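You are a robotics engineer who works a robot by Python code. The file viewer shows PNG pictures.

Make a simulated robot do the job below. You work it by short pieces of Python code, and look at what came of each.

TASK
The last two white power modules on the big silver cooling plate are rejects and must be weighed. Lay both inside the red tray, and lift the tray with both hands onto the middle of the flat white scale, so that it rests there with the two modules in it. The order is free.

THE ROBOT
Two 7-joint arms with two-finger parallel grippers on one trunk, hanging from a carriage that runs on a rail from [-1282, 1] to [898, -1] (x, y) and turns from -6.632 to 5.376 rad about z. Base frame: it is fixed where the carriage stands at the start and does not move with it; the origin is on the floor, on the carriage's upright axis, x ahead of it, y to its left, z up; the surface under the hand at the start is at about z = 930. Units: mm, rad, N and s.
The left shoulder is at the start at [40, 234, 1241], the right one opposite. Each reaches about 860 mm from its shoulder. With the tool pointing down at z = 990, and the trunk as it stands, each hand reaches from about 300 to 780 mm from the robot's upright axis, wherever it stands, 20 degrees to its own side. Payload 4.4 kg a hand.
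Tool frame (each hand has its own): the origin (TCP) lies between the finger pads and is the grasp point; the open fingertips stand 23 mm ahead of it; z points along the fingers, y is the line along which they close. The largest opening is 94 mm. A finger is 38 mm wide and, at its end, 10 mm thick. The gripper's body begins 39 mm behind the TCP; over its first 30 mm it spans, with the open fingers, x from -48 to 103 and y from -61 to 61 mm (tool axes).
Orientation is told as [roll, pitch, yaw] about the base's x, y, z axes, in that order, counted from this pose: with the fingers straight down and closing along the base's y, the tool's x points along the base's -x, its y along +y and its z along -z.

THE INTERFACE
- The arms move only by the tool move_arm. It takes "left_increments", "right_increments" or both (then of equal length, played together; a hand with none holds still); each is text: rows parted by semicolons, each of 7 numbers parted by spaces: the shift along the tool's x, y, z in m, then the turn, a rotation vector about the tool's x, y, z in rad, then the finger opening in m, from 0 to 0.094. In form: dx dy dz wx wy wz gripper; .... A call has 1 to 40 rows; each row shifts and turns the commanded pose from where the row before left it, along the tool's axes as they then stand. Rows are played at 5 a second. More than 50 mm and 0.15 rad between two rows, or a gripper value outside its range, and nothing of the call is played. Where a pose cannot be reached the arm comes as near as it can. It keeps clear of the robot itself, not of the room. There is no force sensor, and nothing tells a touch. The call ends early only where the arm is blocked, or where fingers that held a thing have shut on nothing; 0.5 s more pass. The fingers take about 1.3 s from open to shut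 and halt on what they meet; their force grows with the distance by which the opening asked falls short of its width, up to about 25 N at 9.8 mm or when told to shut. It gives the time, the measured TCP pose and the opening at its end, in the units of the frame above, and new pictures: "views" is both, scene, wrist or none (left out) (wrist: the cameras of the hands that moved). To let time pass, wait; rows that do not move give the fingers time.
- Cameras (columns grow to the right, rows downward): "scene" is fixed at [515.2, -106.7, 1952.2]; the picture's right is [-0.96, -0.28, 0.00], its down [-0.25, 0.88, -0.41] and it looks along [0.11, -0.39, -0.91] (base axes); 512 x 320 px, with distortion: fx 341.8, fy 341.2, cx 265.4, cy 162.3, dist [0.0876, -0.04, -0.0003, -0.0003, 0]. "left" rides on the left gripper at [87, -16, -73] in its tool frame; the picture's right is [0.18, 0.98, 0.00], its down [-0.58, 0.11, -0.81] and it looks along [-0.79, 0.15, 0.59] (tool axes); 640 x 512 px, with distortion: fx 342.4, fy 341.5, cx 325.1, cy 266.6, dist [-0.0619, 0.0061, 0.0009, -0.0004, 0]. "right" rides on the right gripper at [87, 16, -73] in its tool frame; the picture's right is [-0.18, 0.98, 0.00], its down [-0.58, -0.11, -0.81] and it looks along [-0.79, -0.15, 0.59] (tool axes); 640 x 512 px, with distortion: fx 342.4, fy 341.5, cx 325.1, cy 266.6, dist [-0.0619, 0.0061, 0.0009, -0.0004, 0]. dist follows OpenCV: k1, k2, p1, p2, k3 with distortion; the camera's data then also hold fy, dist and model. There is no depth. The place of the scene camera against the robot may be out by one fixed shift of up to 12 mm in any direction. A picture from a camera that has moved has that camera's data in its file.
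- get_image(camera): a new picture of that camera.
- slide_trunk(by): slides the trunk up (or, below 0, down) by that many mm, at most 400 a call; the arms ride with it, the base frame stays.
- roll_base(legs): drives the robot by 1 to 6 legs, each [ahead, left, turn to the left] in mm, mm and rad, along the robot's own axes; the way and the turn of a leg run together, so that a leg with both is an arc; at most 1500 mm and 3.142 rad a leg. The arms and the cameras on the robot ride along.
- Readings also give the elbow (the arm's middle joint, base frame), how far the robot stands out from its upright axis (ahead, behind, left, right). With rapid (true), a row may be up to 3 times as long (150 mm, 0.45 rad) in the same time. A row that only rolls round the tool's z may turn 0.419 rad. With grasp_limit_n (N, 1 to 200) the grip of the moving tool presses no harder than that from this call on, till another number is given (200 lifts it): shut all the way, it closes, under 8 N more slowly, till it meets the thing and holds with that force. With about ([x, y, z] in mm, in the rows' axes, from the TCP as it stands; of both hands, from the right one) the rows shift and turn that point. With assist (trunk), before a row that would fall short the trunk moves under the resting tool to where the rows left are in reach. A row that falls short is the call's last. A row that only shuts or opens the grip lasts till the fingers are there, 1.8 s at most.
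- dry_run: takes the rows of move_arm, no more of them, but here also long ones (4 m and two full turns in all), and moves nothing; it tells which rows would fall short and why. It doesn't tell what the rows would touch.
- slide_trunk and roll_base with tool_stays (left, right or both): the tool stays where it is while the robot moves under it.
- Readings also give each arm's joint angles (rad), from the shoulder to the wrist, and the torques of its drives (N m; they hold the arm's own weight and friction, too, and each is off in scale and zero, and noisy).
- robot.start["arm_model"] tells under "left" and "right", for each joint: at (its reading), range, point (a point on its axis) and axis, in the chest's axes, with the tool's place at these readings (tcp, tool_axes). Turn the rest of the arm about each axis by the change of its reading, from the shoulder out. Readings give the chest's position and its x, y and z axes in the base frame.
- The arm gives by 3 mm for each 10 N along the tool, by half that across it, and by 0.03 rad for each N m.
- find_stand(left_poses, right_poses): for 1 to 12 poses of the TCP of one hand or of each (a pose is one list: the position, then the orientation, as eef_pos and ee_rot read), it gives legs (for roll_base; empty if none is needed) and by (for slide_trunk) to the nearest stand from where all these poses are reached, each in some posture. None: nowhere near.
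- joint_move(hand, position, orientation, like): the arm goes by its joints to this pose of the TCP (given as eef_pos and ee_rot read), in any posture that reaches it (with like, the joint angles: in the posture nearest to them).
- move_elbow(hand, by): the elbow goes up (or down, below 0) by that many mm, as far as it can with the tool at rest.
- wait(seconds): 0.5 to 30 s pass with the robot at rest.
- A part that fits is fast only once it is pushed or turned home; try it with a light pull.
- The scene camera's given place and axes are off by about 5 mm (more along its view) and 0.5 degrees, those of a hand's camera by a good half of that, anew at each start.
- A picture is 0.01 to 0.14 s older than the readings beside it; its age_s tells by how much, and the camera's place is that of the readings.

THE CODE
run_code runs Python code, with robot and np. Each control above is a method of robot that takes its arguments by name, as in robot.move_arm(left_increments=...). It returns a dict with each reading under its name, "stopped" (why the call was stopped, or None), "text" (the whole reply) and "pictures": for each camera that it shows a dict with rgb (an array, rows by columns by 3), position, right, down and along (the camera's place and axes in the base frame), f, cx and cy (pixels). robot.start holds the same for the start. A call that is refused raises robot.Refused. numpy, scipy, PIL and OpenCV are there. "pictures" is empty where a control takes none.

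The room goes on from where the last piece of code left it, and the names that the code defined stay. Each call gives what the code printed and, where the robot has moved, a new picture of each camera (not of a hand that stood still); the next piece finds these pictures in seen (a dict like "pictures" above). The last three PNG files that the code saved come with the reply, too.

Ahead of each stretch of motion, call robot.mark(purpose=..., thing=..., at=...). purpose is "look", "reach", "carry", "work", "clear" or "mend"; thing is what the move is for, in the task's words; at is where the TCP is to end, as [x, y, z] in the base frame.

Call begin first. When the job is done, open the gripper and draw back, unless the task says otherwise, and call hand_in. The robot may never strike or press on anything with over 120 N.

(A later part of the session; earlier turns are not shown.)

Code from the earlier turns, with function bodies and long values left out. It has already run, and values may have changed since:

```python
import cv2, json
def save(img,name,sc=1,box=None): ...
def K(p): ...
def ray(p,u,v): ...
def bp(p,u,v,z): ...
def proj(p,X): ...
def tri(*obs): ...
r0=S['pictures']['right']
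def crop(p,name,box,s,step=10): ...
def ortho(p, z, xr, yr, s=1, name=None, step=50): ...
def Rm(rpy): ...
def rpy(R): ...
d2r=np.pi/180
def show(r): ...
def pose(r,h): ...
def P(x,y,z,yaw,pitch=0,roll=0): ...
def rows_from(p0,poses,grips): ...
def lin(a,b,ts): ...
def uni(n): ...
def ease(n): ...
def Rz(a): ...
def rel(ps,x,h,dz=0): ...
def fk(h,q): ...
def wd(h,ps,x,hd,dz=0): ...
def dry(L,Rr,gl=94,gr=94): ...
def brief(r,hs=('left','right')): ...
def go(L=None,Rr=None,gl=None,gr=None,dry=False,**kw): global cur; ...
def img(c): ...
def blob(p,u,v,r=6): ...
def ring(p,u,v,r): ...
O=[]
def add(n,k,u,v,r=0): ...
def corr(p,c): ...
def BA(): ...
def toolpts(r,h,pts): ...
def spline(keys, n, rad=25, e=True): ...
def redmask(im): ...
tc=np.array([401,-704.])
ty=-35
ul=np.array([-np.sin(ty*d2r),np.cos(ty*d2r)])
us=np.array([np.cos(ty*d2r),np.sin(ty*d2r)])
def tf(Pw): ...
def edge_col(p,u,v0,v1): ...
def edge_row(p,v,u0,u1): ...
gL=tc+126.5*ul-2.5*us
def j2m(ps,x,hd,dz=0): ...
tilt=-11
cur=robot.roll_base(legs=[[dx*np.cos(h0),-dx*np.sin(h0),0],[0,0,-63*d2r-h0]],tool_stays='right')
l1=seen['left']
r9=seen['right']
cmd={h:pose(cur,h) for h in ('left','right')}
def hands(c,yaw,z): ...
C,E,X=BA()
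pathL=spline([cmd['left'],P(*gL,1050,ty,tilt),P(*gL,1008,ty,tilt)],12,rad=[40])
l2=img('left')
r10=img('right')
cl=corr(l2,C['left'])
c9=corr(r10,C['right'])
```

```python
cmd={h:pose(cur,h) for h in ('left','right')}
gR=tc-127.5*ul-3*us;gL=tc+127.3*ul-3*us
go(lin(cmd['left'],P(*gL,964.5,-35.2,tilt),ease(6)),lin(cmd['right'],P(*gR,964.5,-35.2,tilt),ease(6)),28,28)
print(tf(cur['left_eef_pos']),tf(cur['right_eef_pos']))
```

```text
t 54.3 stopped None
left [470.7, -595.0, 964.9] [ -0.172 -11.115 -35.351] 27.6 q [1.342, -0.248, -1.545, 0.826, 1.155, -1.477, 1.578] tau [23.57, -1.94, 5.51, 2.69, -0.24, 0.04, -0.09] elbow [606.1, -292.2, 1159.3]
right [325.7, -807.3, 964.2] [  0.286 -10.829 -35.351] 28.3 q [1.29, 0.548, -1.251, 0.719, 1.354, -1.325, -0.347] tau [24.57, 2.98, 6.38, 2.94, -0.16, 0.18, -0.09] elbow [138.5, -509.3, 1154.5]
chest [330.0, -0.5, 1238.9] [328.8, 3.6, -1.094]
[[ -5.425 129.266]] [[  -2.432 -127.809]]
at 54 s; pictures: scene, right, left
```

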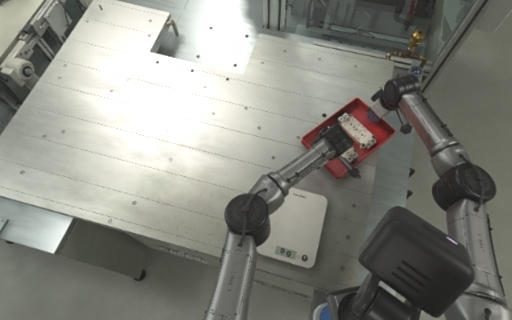

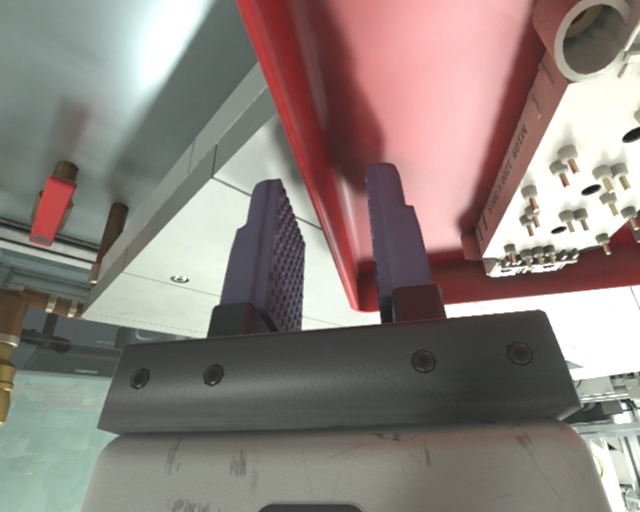

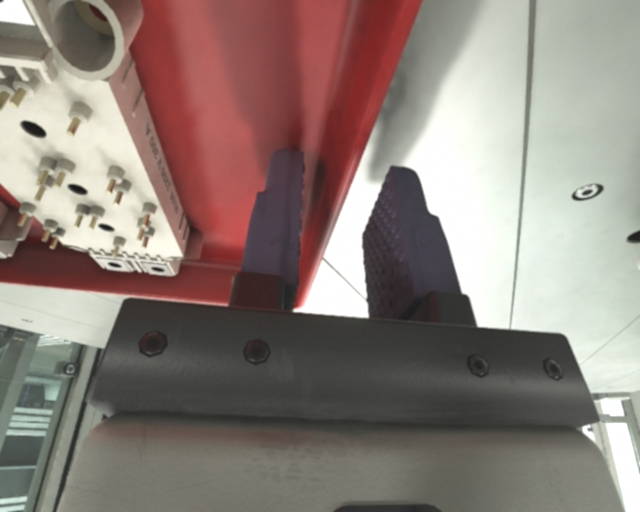

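```python
l3=seen['left'];r11=seen['right'];cl=corr(l3,C['left']);c9=corr(r11,C['right'])
print(tf([bp(cl,*edge_row(l3,v,440,200),961) for v in (5,60,115,160,220)]).T)
print(tf([bp(c9,*edge_row(r11,v,220,400),961) for v in (5,60,120,180,220)]).T)
go([(cmd['left'][0]+np.r_[-1.2*ul+1.5*us,0],cmd['left'][1]),]*2,[cmd['right']]*2,[28,0],[28,0])
print(tf(cur['left_eef_pos']),tf(cur['right_eef_pos']))
```

```text
[[-78.233 -68.842 -56.349 -42.485 -14.47 ]
 [130.685 130.718 130.554 130.368 128.455]]
[[ -78.583  -68.958  -54.912  -34.395  -14.294]
 [-130.156 -130.156 -130.334 -130.317 -130.081]]
t 55.3 stopped None
left [473.5, -597.9, 964.8] [ -0.172 -11.115 -35.351] 3.5 q [1.344, -0.258, -1.543, 0.799, 1.157, -1.473, 1.564] tau [23.6, -2.22, 5.3, 2.38, -0.13, -0.41, -0.11] elbow [599.9, -293.0, 1163.5]
right [325.2, -807.9, 964.4] [ -0.115 -11.23  -35.351] 3.9 q [1.286, 0.555, -1.251, 0.737, 1.351, -1.318, -0.339] tau [24.92, 4.26, 6.0, 1.96, -0.46, 0.35, -0.21] elbow [131.9, -509.1, 1152.7]
chest [330.0, -0.4, 1238.9] [328.8, 3.6, -1.094]
[[ -1.468 128.496]] [[  -2.497 -128.587]]
at 55 s; pictures: scene, right, left
```

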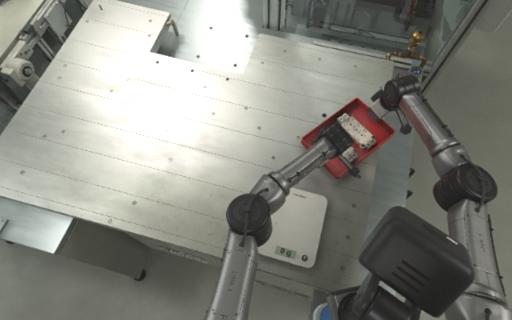

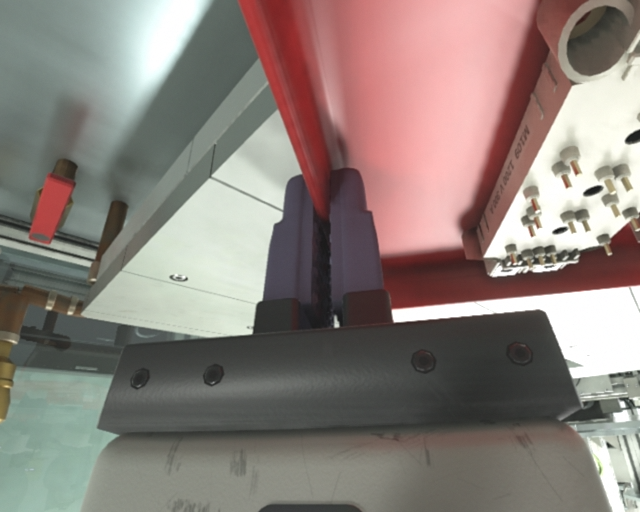

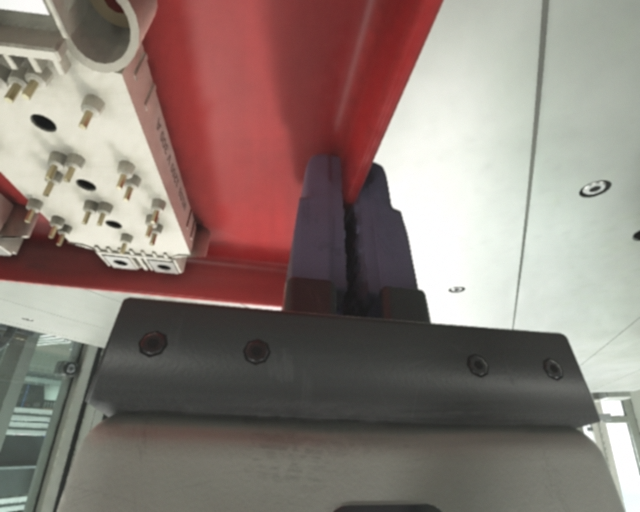

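```python
G0={h:cmd[h] for h in cmd};l4=seen['left'];r12=seen['right']
T0=(np.r_[tc,0.],np.eye(3))
def both(tp):
    return [[(t[0]+t[1]@(G0[h][0]-T0[0]),t[1]@G0[h][1]) for t in tp] for h in ('left','right')]
T1=(np.r_[tc,48.],np.eye(3))
fc=np.array([504.5,-381.]);Rf=Rz((-86-ty)*d2r)
tp1=lin(T0,T1,ease(7))
tp2=spline([T1,(np.r_[(tc+fc)/2,56.],Rz((-86-ty)*d2r/2)),(np.r_[fc,44.],Rf)],22,rad=[150])
r=go(*both(tp1+tp2),0,0,dry=True)
if r['text'].startswith('every'):
    robot.mark(purpose='carry',thing='red tray with the two modules onto the scale',at=[377,-388,983])
    go(*both(tp1),0,0)
```

```text
every row is in reach
t 57.2 stopped None
left [470.5, -596.1, 1010.8] [ -0.057 -11.173 -35.065] 3.4 q [1.401, -0.244, -1.496, 0.85, 1.176, -1.548, 1.581] tau [26.09, -3.93, 7.1, 3.69, -0.19, 0.41, -0.23] elbow [610.7, -297.2, 1181.7]
right [325.9, -807.2, 1011.5] [  0.    -11.115 -35.065] 3.8 q [1.353, 0.579, -1.264, 0.785, 1.368, -1.388, -0.314] tau [27.91, 0.02, 7.82, 3.78, 0.21, 0.34, 0.01] elbow [128.8, -514.5, 1178.8]
chest [329.3, 0.1, 1240.9] [328.8, 3.6, -1.094]
at 57 s; pictures: scene, right, left
```

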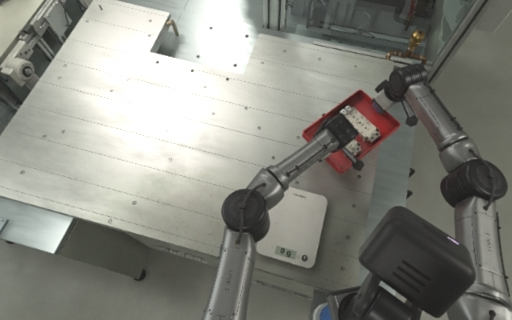

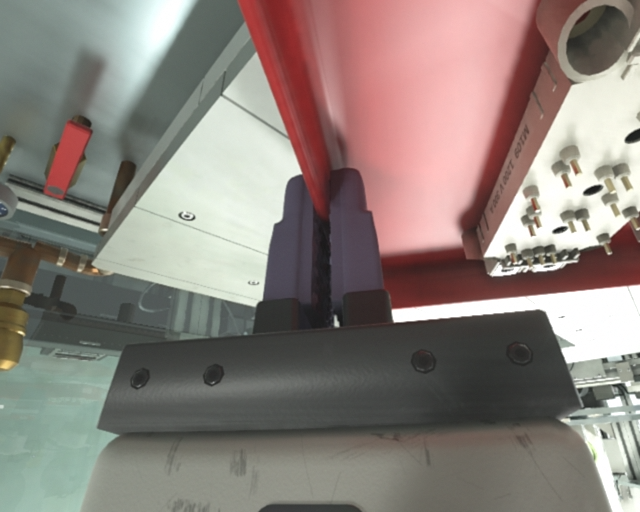

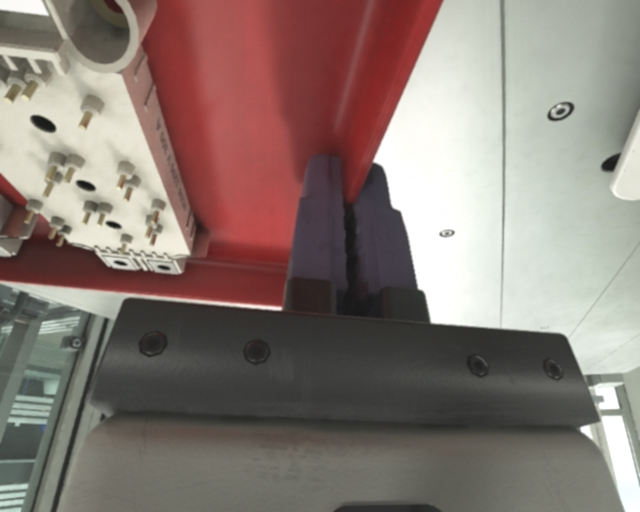

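```python
go(*both(tp2),0,0)
print((np.array(cur['left_eef_pos'])+cur['right_eef_pos'])/2)
s=img('scene');ortho(corr(s,C['scene']),950,(330,680),(-530,-220),3,'a.png',20)
crop(s,'b.png',(230,160,360,290),7)
```

```text
t 62.0 stopped None
left [631.5, -366.4, 1007.5] [  0.    -11.115 -86.173] 3.4 q [1.374, 0.63, -1.557, 2.044, 1.216, -1.449, 1.021] tau [20.04, 0.02, 9.3, 3.99, 0.12, 0.3, -0.2] elbow [873.2, -123.5, 1179.5]
right [375.8, -387.6, 1008.1] [ -0.115 -10.943 -86.001] 3.8 q [1.239, 0.689, -1.471, 2.365, 1.138, -1.763, 2.028] tau [17.28, 1.29, 9.8, 2.31, -0.79, 0.25, -0.04] elbow [82.7, -500.0, 1141.7]
chest [329.2, -0.3, 1241.1] [328.8, 3.6, -1.094]
[ 503.65 -377.   1007.8 ]
at 62 s; pictures: scene, right, left, a.png, b.png
```

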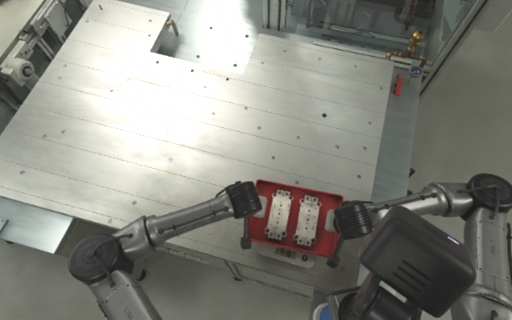

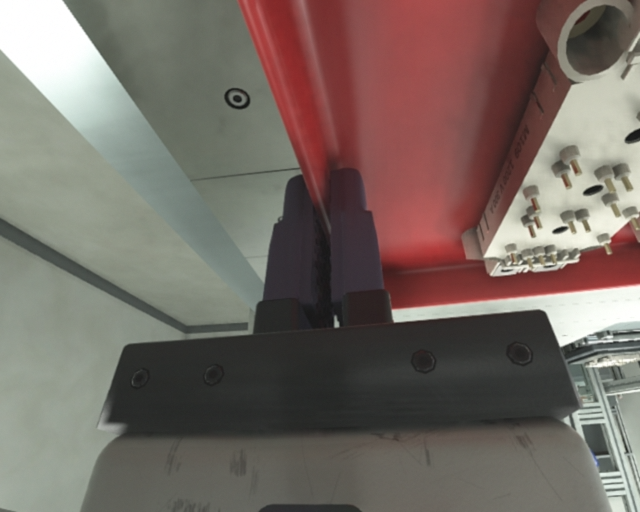

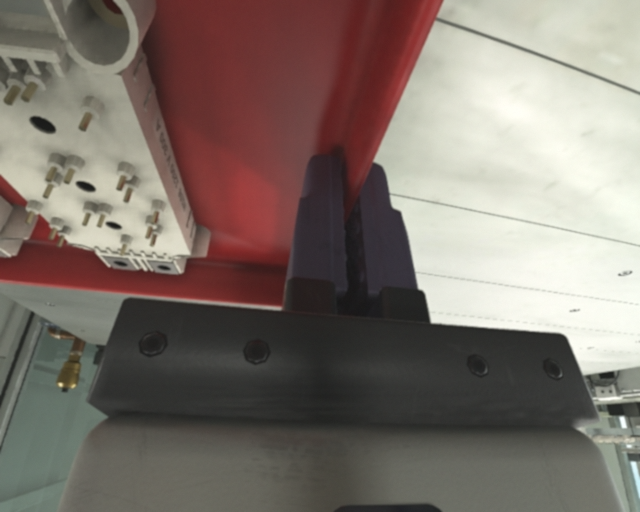

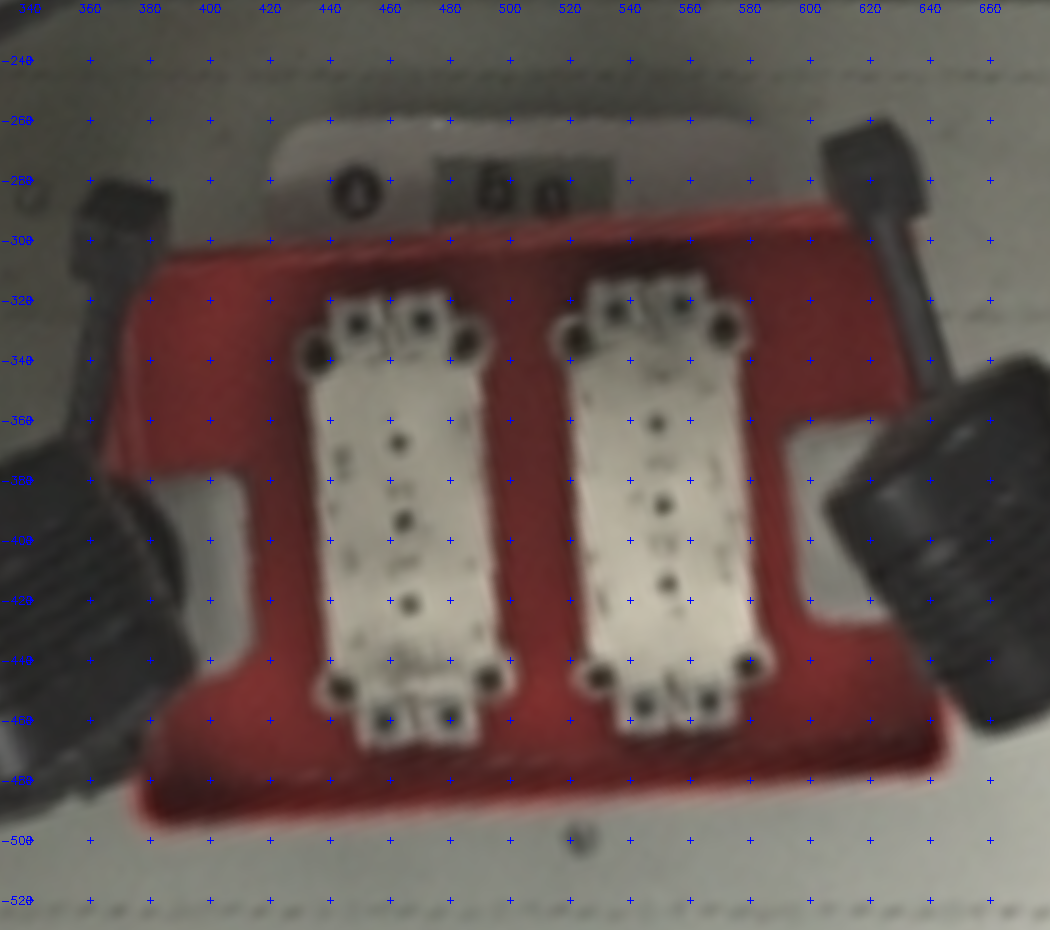

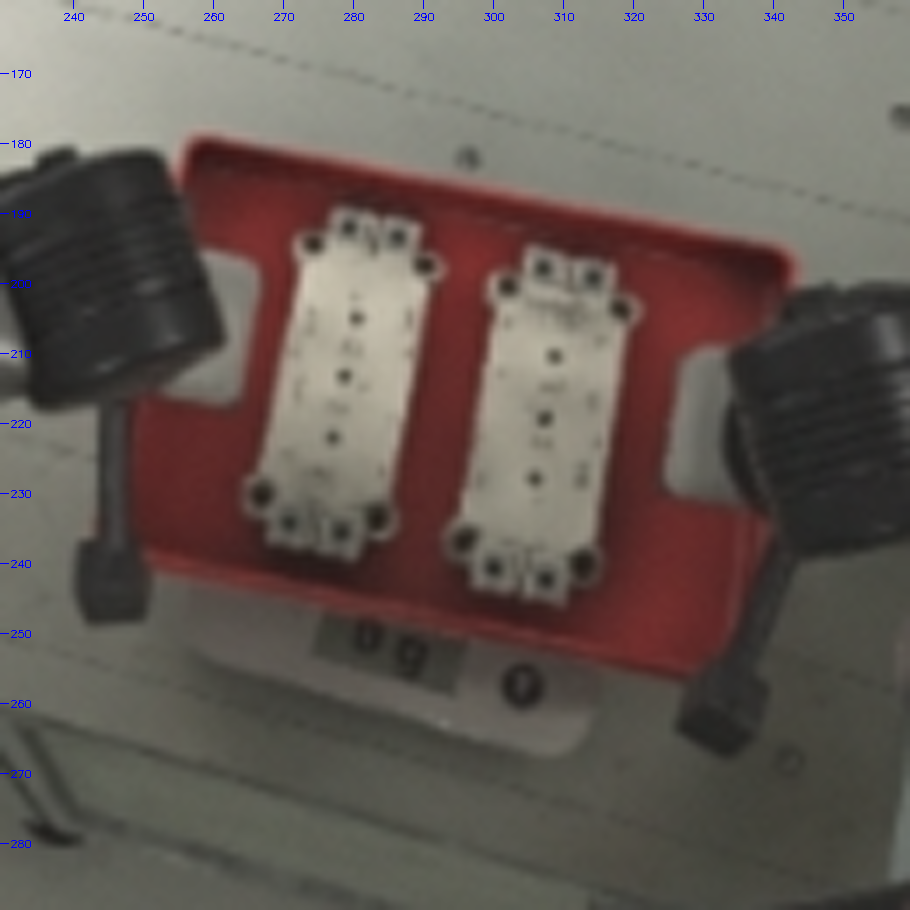

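```python
T3=(np.r_[fc+[-0.5,-3],18.5],Rf)
go(*both(lin(tp2[-1],T3,ease(6))),0,0)
s=img('scene');ortho(corr(s,C['scene']),950,(330,680),(-530,-220),3,'a.png',20)
crop(s,'b.png',(250,225,330,280),12)
```

```text
t 63.5 stopped None
left [631.6, -372.1, 981.4] [  0.172 -11.23  -86.173] 3.4 q [1.333, 0.618, -1.58, 2.011, 1.164, -1.417, 1.009] tau [20.48, -1.6, 9.43, 4.24, 0.38, 0.29, -0.33] elbow [871.4, -120.1, 1166.3]
right [376.9, -390.8, 983.4] [  0.    -11.058 -86.001] 3.8 q [1.192, 0.698, -1.504, 2.335, 1.063, -1.724, 2.002] tau [17.05, 0.51, 9.31, 2.58, -0.74, 0.5, -0.03] elbow [78.5, -498.4, 1131.7]
chest [329.2, -0.3, 1241.2] [328.8, 3.6, -1.094]
at 64 s; pictures: scene, right, left, a.png, b.png
```

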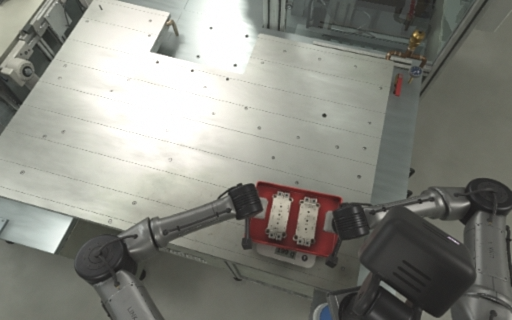

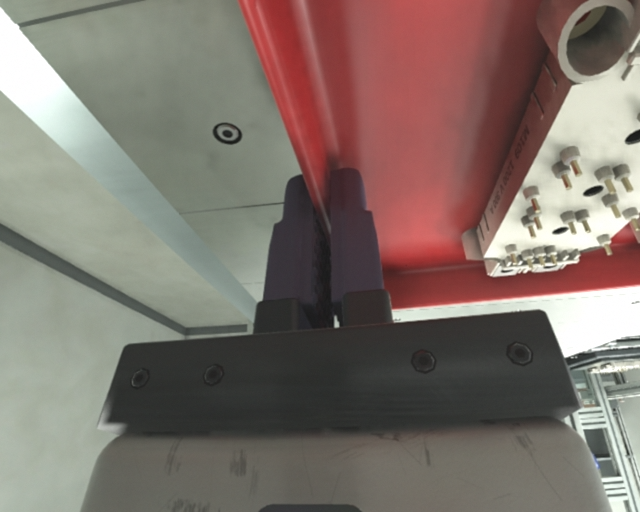

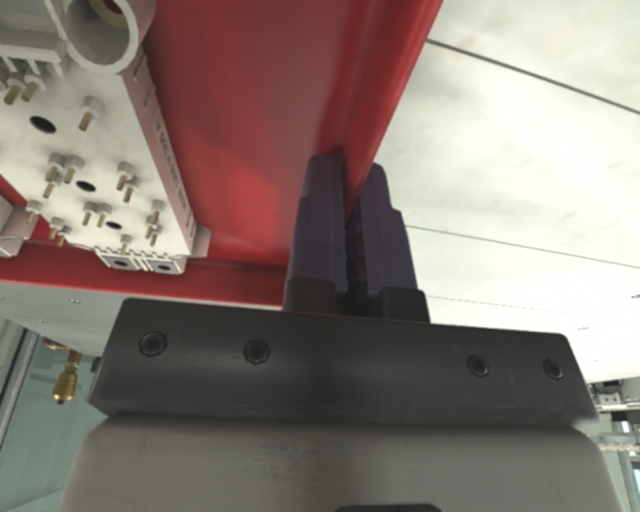

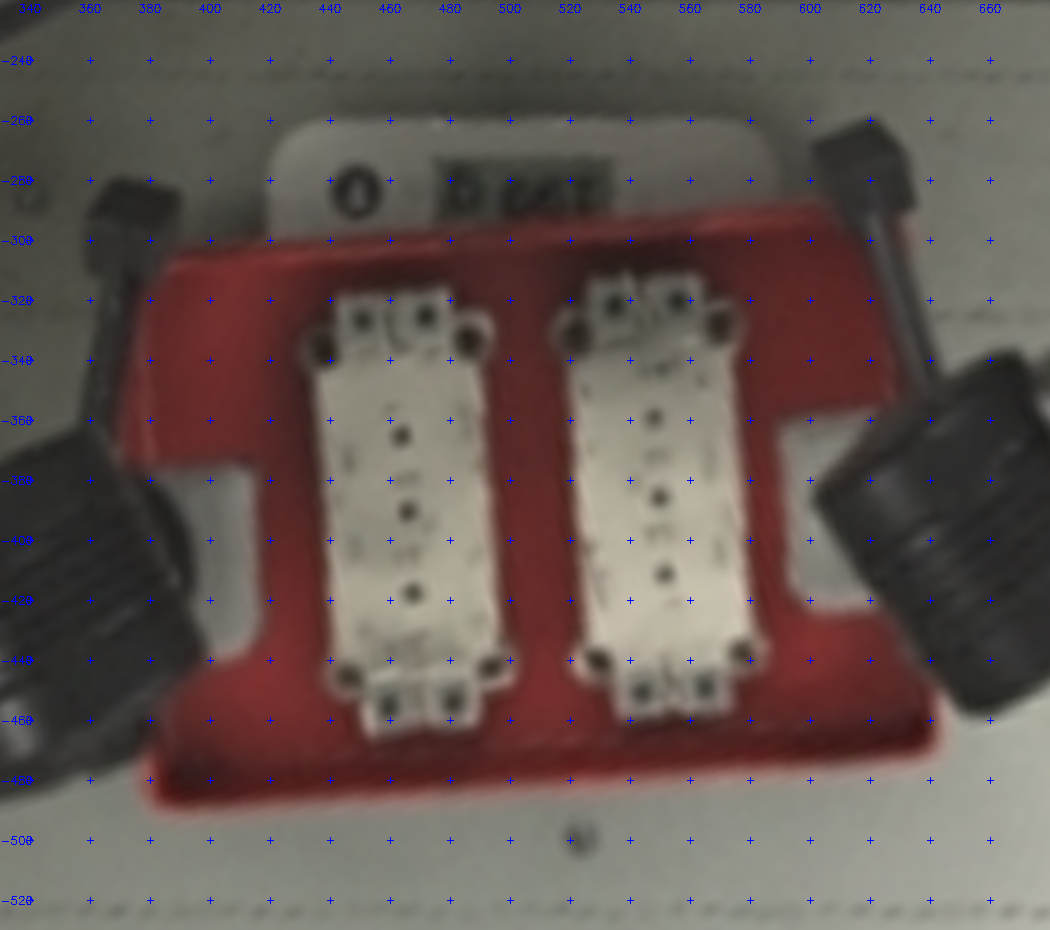

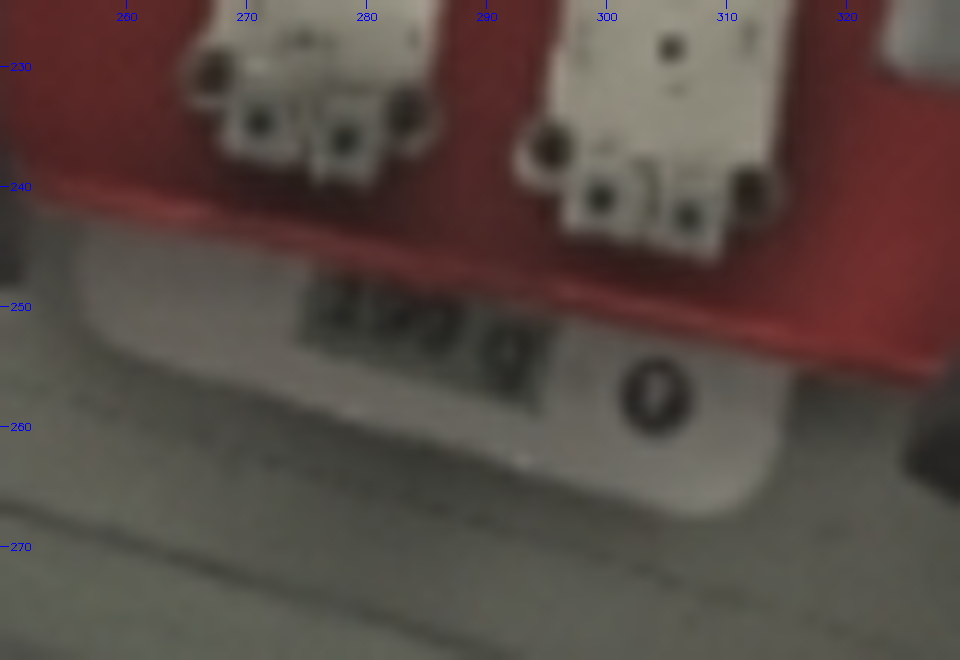

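```python
T4=(T3[0]+[0,0,-1.5],Rf)
go(*both([T4]),0,0)
robot.mark(purpose='clear',thing='red tray on the scale',at=[335,-400,1100])
go(*both([T4]),30,30)
out=Rf@np.r_[ul,0]
def up(h,sg):
    p,R=cmd[h];return spline([(p,R),(p+[0,0,60],R),(p+[0,0,120]+sg*42*out,R)],9,rad=[25])
pl,pr=up('left',1),up('right',-1)
if min(cur['left_gripper_width'],cur['right_gripper_width'])>25 and go(pl,pr,30,30,dry=True)['text'].startswith('every'):
    go(pl,pr,30,30)
s=img('scene');sC=corr(s,C['scene']);ortho(sC,979,(330,680),(-530,-220),3,'a.png',20)
crop(s,'b.png',(250,225,330,280),12)
m=(redmask(ortho(sC,979,(330,680),(-530,-220),3,None,0))>0.16).astype('u1')
c=max(cv2.findContours(m,0,1)[0],key=len);(cx,cy),(w,h),an=cv2.minAreaRect(c);print(330+cx/3,-220-cy/3,w/3,h/3,an)
```

```text
t 63.9 stopped None
left [631.7, -372.1, 981.4] [  0.172 -11.345 -86.058] 3.4 q [1.342, 0.618, -1.59, 2.011, 1.169, -1.41, 1.014] tau [18.81, 0.39, 7.55, 4.42, 0.41, 0.25, -0.32] elbow [871.5, -121.8, 1169.0]
right [377.0, -391.0, 983.4] [  0.    -11.058 -86.001] 3.8 q [1.194, 0.696, -1.504, 2.334, 1.063, -1.724, 2.002] tau [16.92, 0.15, 8.84, 2.29, -0.8, 0.43, -0.06] elbow [76.7, -494.8, 1127.5]
chest [329.2, 1.0, 1240.6] [328.8, 3.6, -1.094]
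t 64.9 stopped None
left [630.9, -372.3, 981.3] [  0.172 -11.287 -86.574] 29.6 q [1.34, 0.618, -1.592, 2.012, 1.166, -1.407, 1.009] tau [20.05, 1.49, 8.53, 2.81, -0.1, 0.05, -0.13] elbow [872.6, -120.6, 1164.5]
right [377.8, -391.6, 981.6] [  0.    -11.058 -85.886] 29.8 q [1.192, 0.696, -1.506, 2.33, 1.061, -1.723, 1.998] tau [15.49, 1.96, 7.67, 3.35, -0.32, -0.06, -0.19] elbow [76.7, -494.8, 1127.5]
chest [329.5, 1.0, 1240.5] [328.8, 3.6, -1.094]
every row is in reach
t 67.7 stopped None
left [671.6, -368.1, 1101.5] [  0.172 -11.287 -86.574] 29.6 q [1.536, 0.709, -1.457, 2.032, 1.431, -1.545, 0.902] tau [19.5, 0.06, 8.34, 1.0, -0.19, 0.07, -0.09] elbow [890.8, -99.2, 1228.3]
right [335.5, -394.5, 1102.6] [  0.    -11.058 -85.886] 29.8 q [1.534, 0.822, -1.429, 2.466, 1.47, -1.751, 2.025] tau [14.47, -0.41, 7.53, 0.0, -0.43, -0.08, -0.13] elbow [43.2, -505.1, 1229.0]
chest [330.4, 0.7, 1236.7] [328.8, 3.6, -1.094]
503.9369099934896 -379.6365865071615 183.8654581705729 261.2991943359375 86.2231216430664
at 68 s; pictures: scene, right, left, a.png, b.png
```

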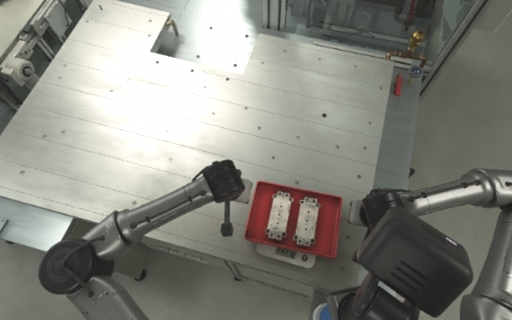

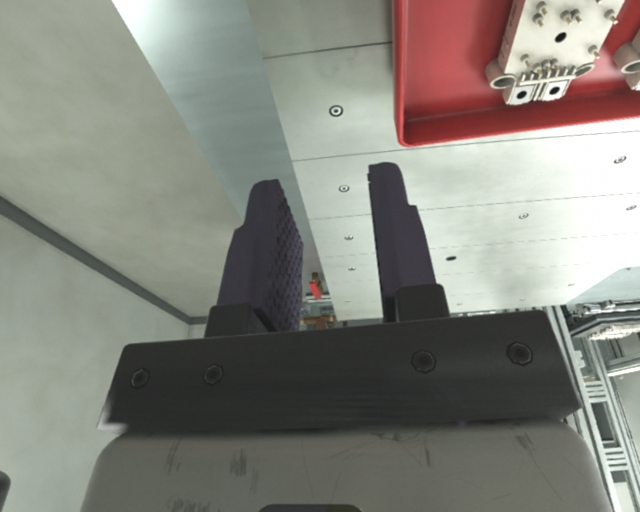

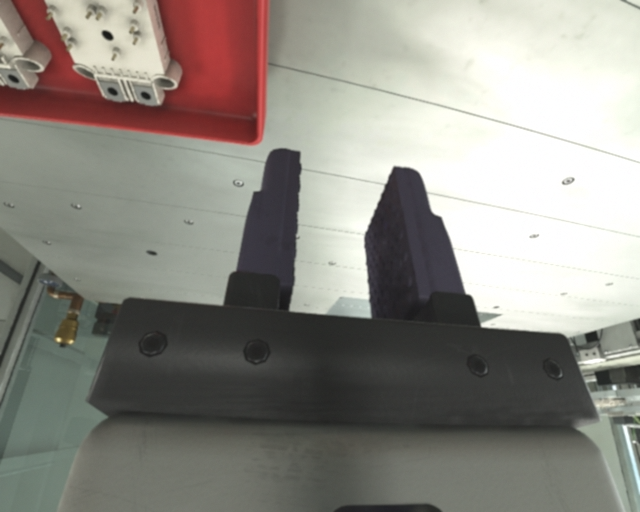

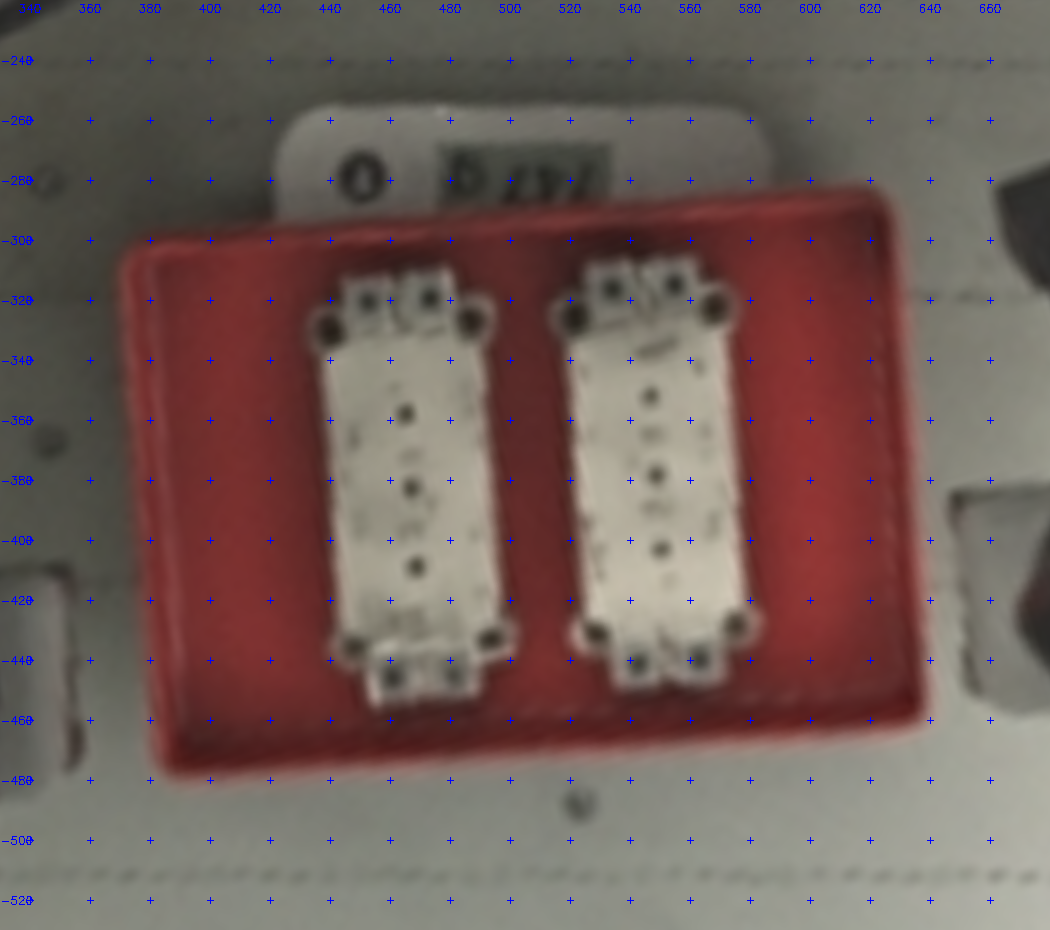

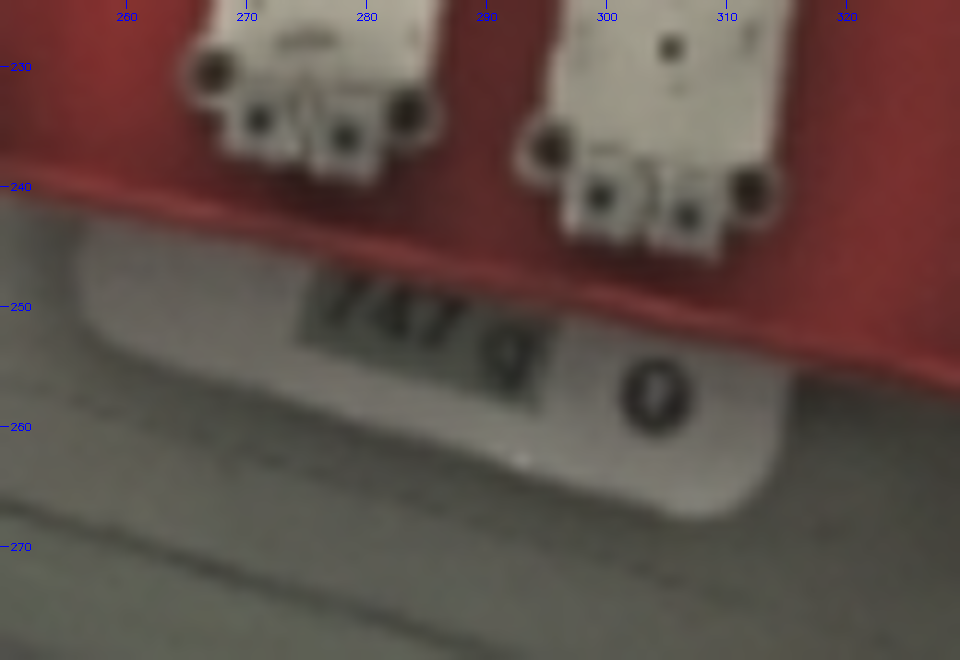

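Request:
hand_in()

```text
Handed in.
```

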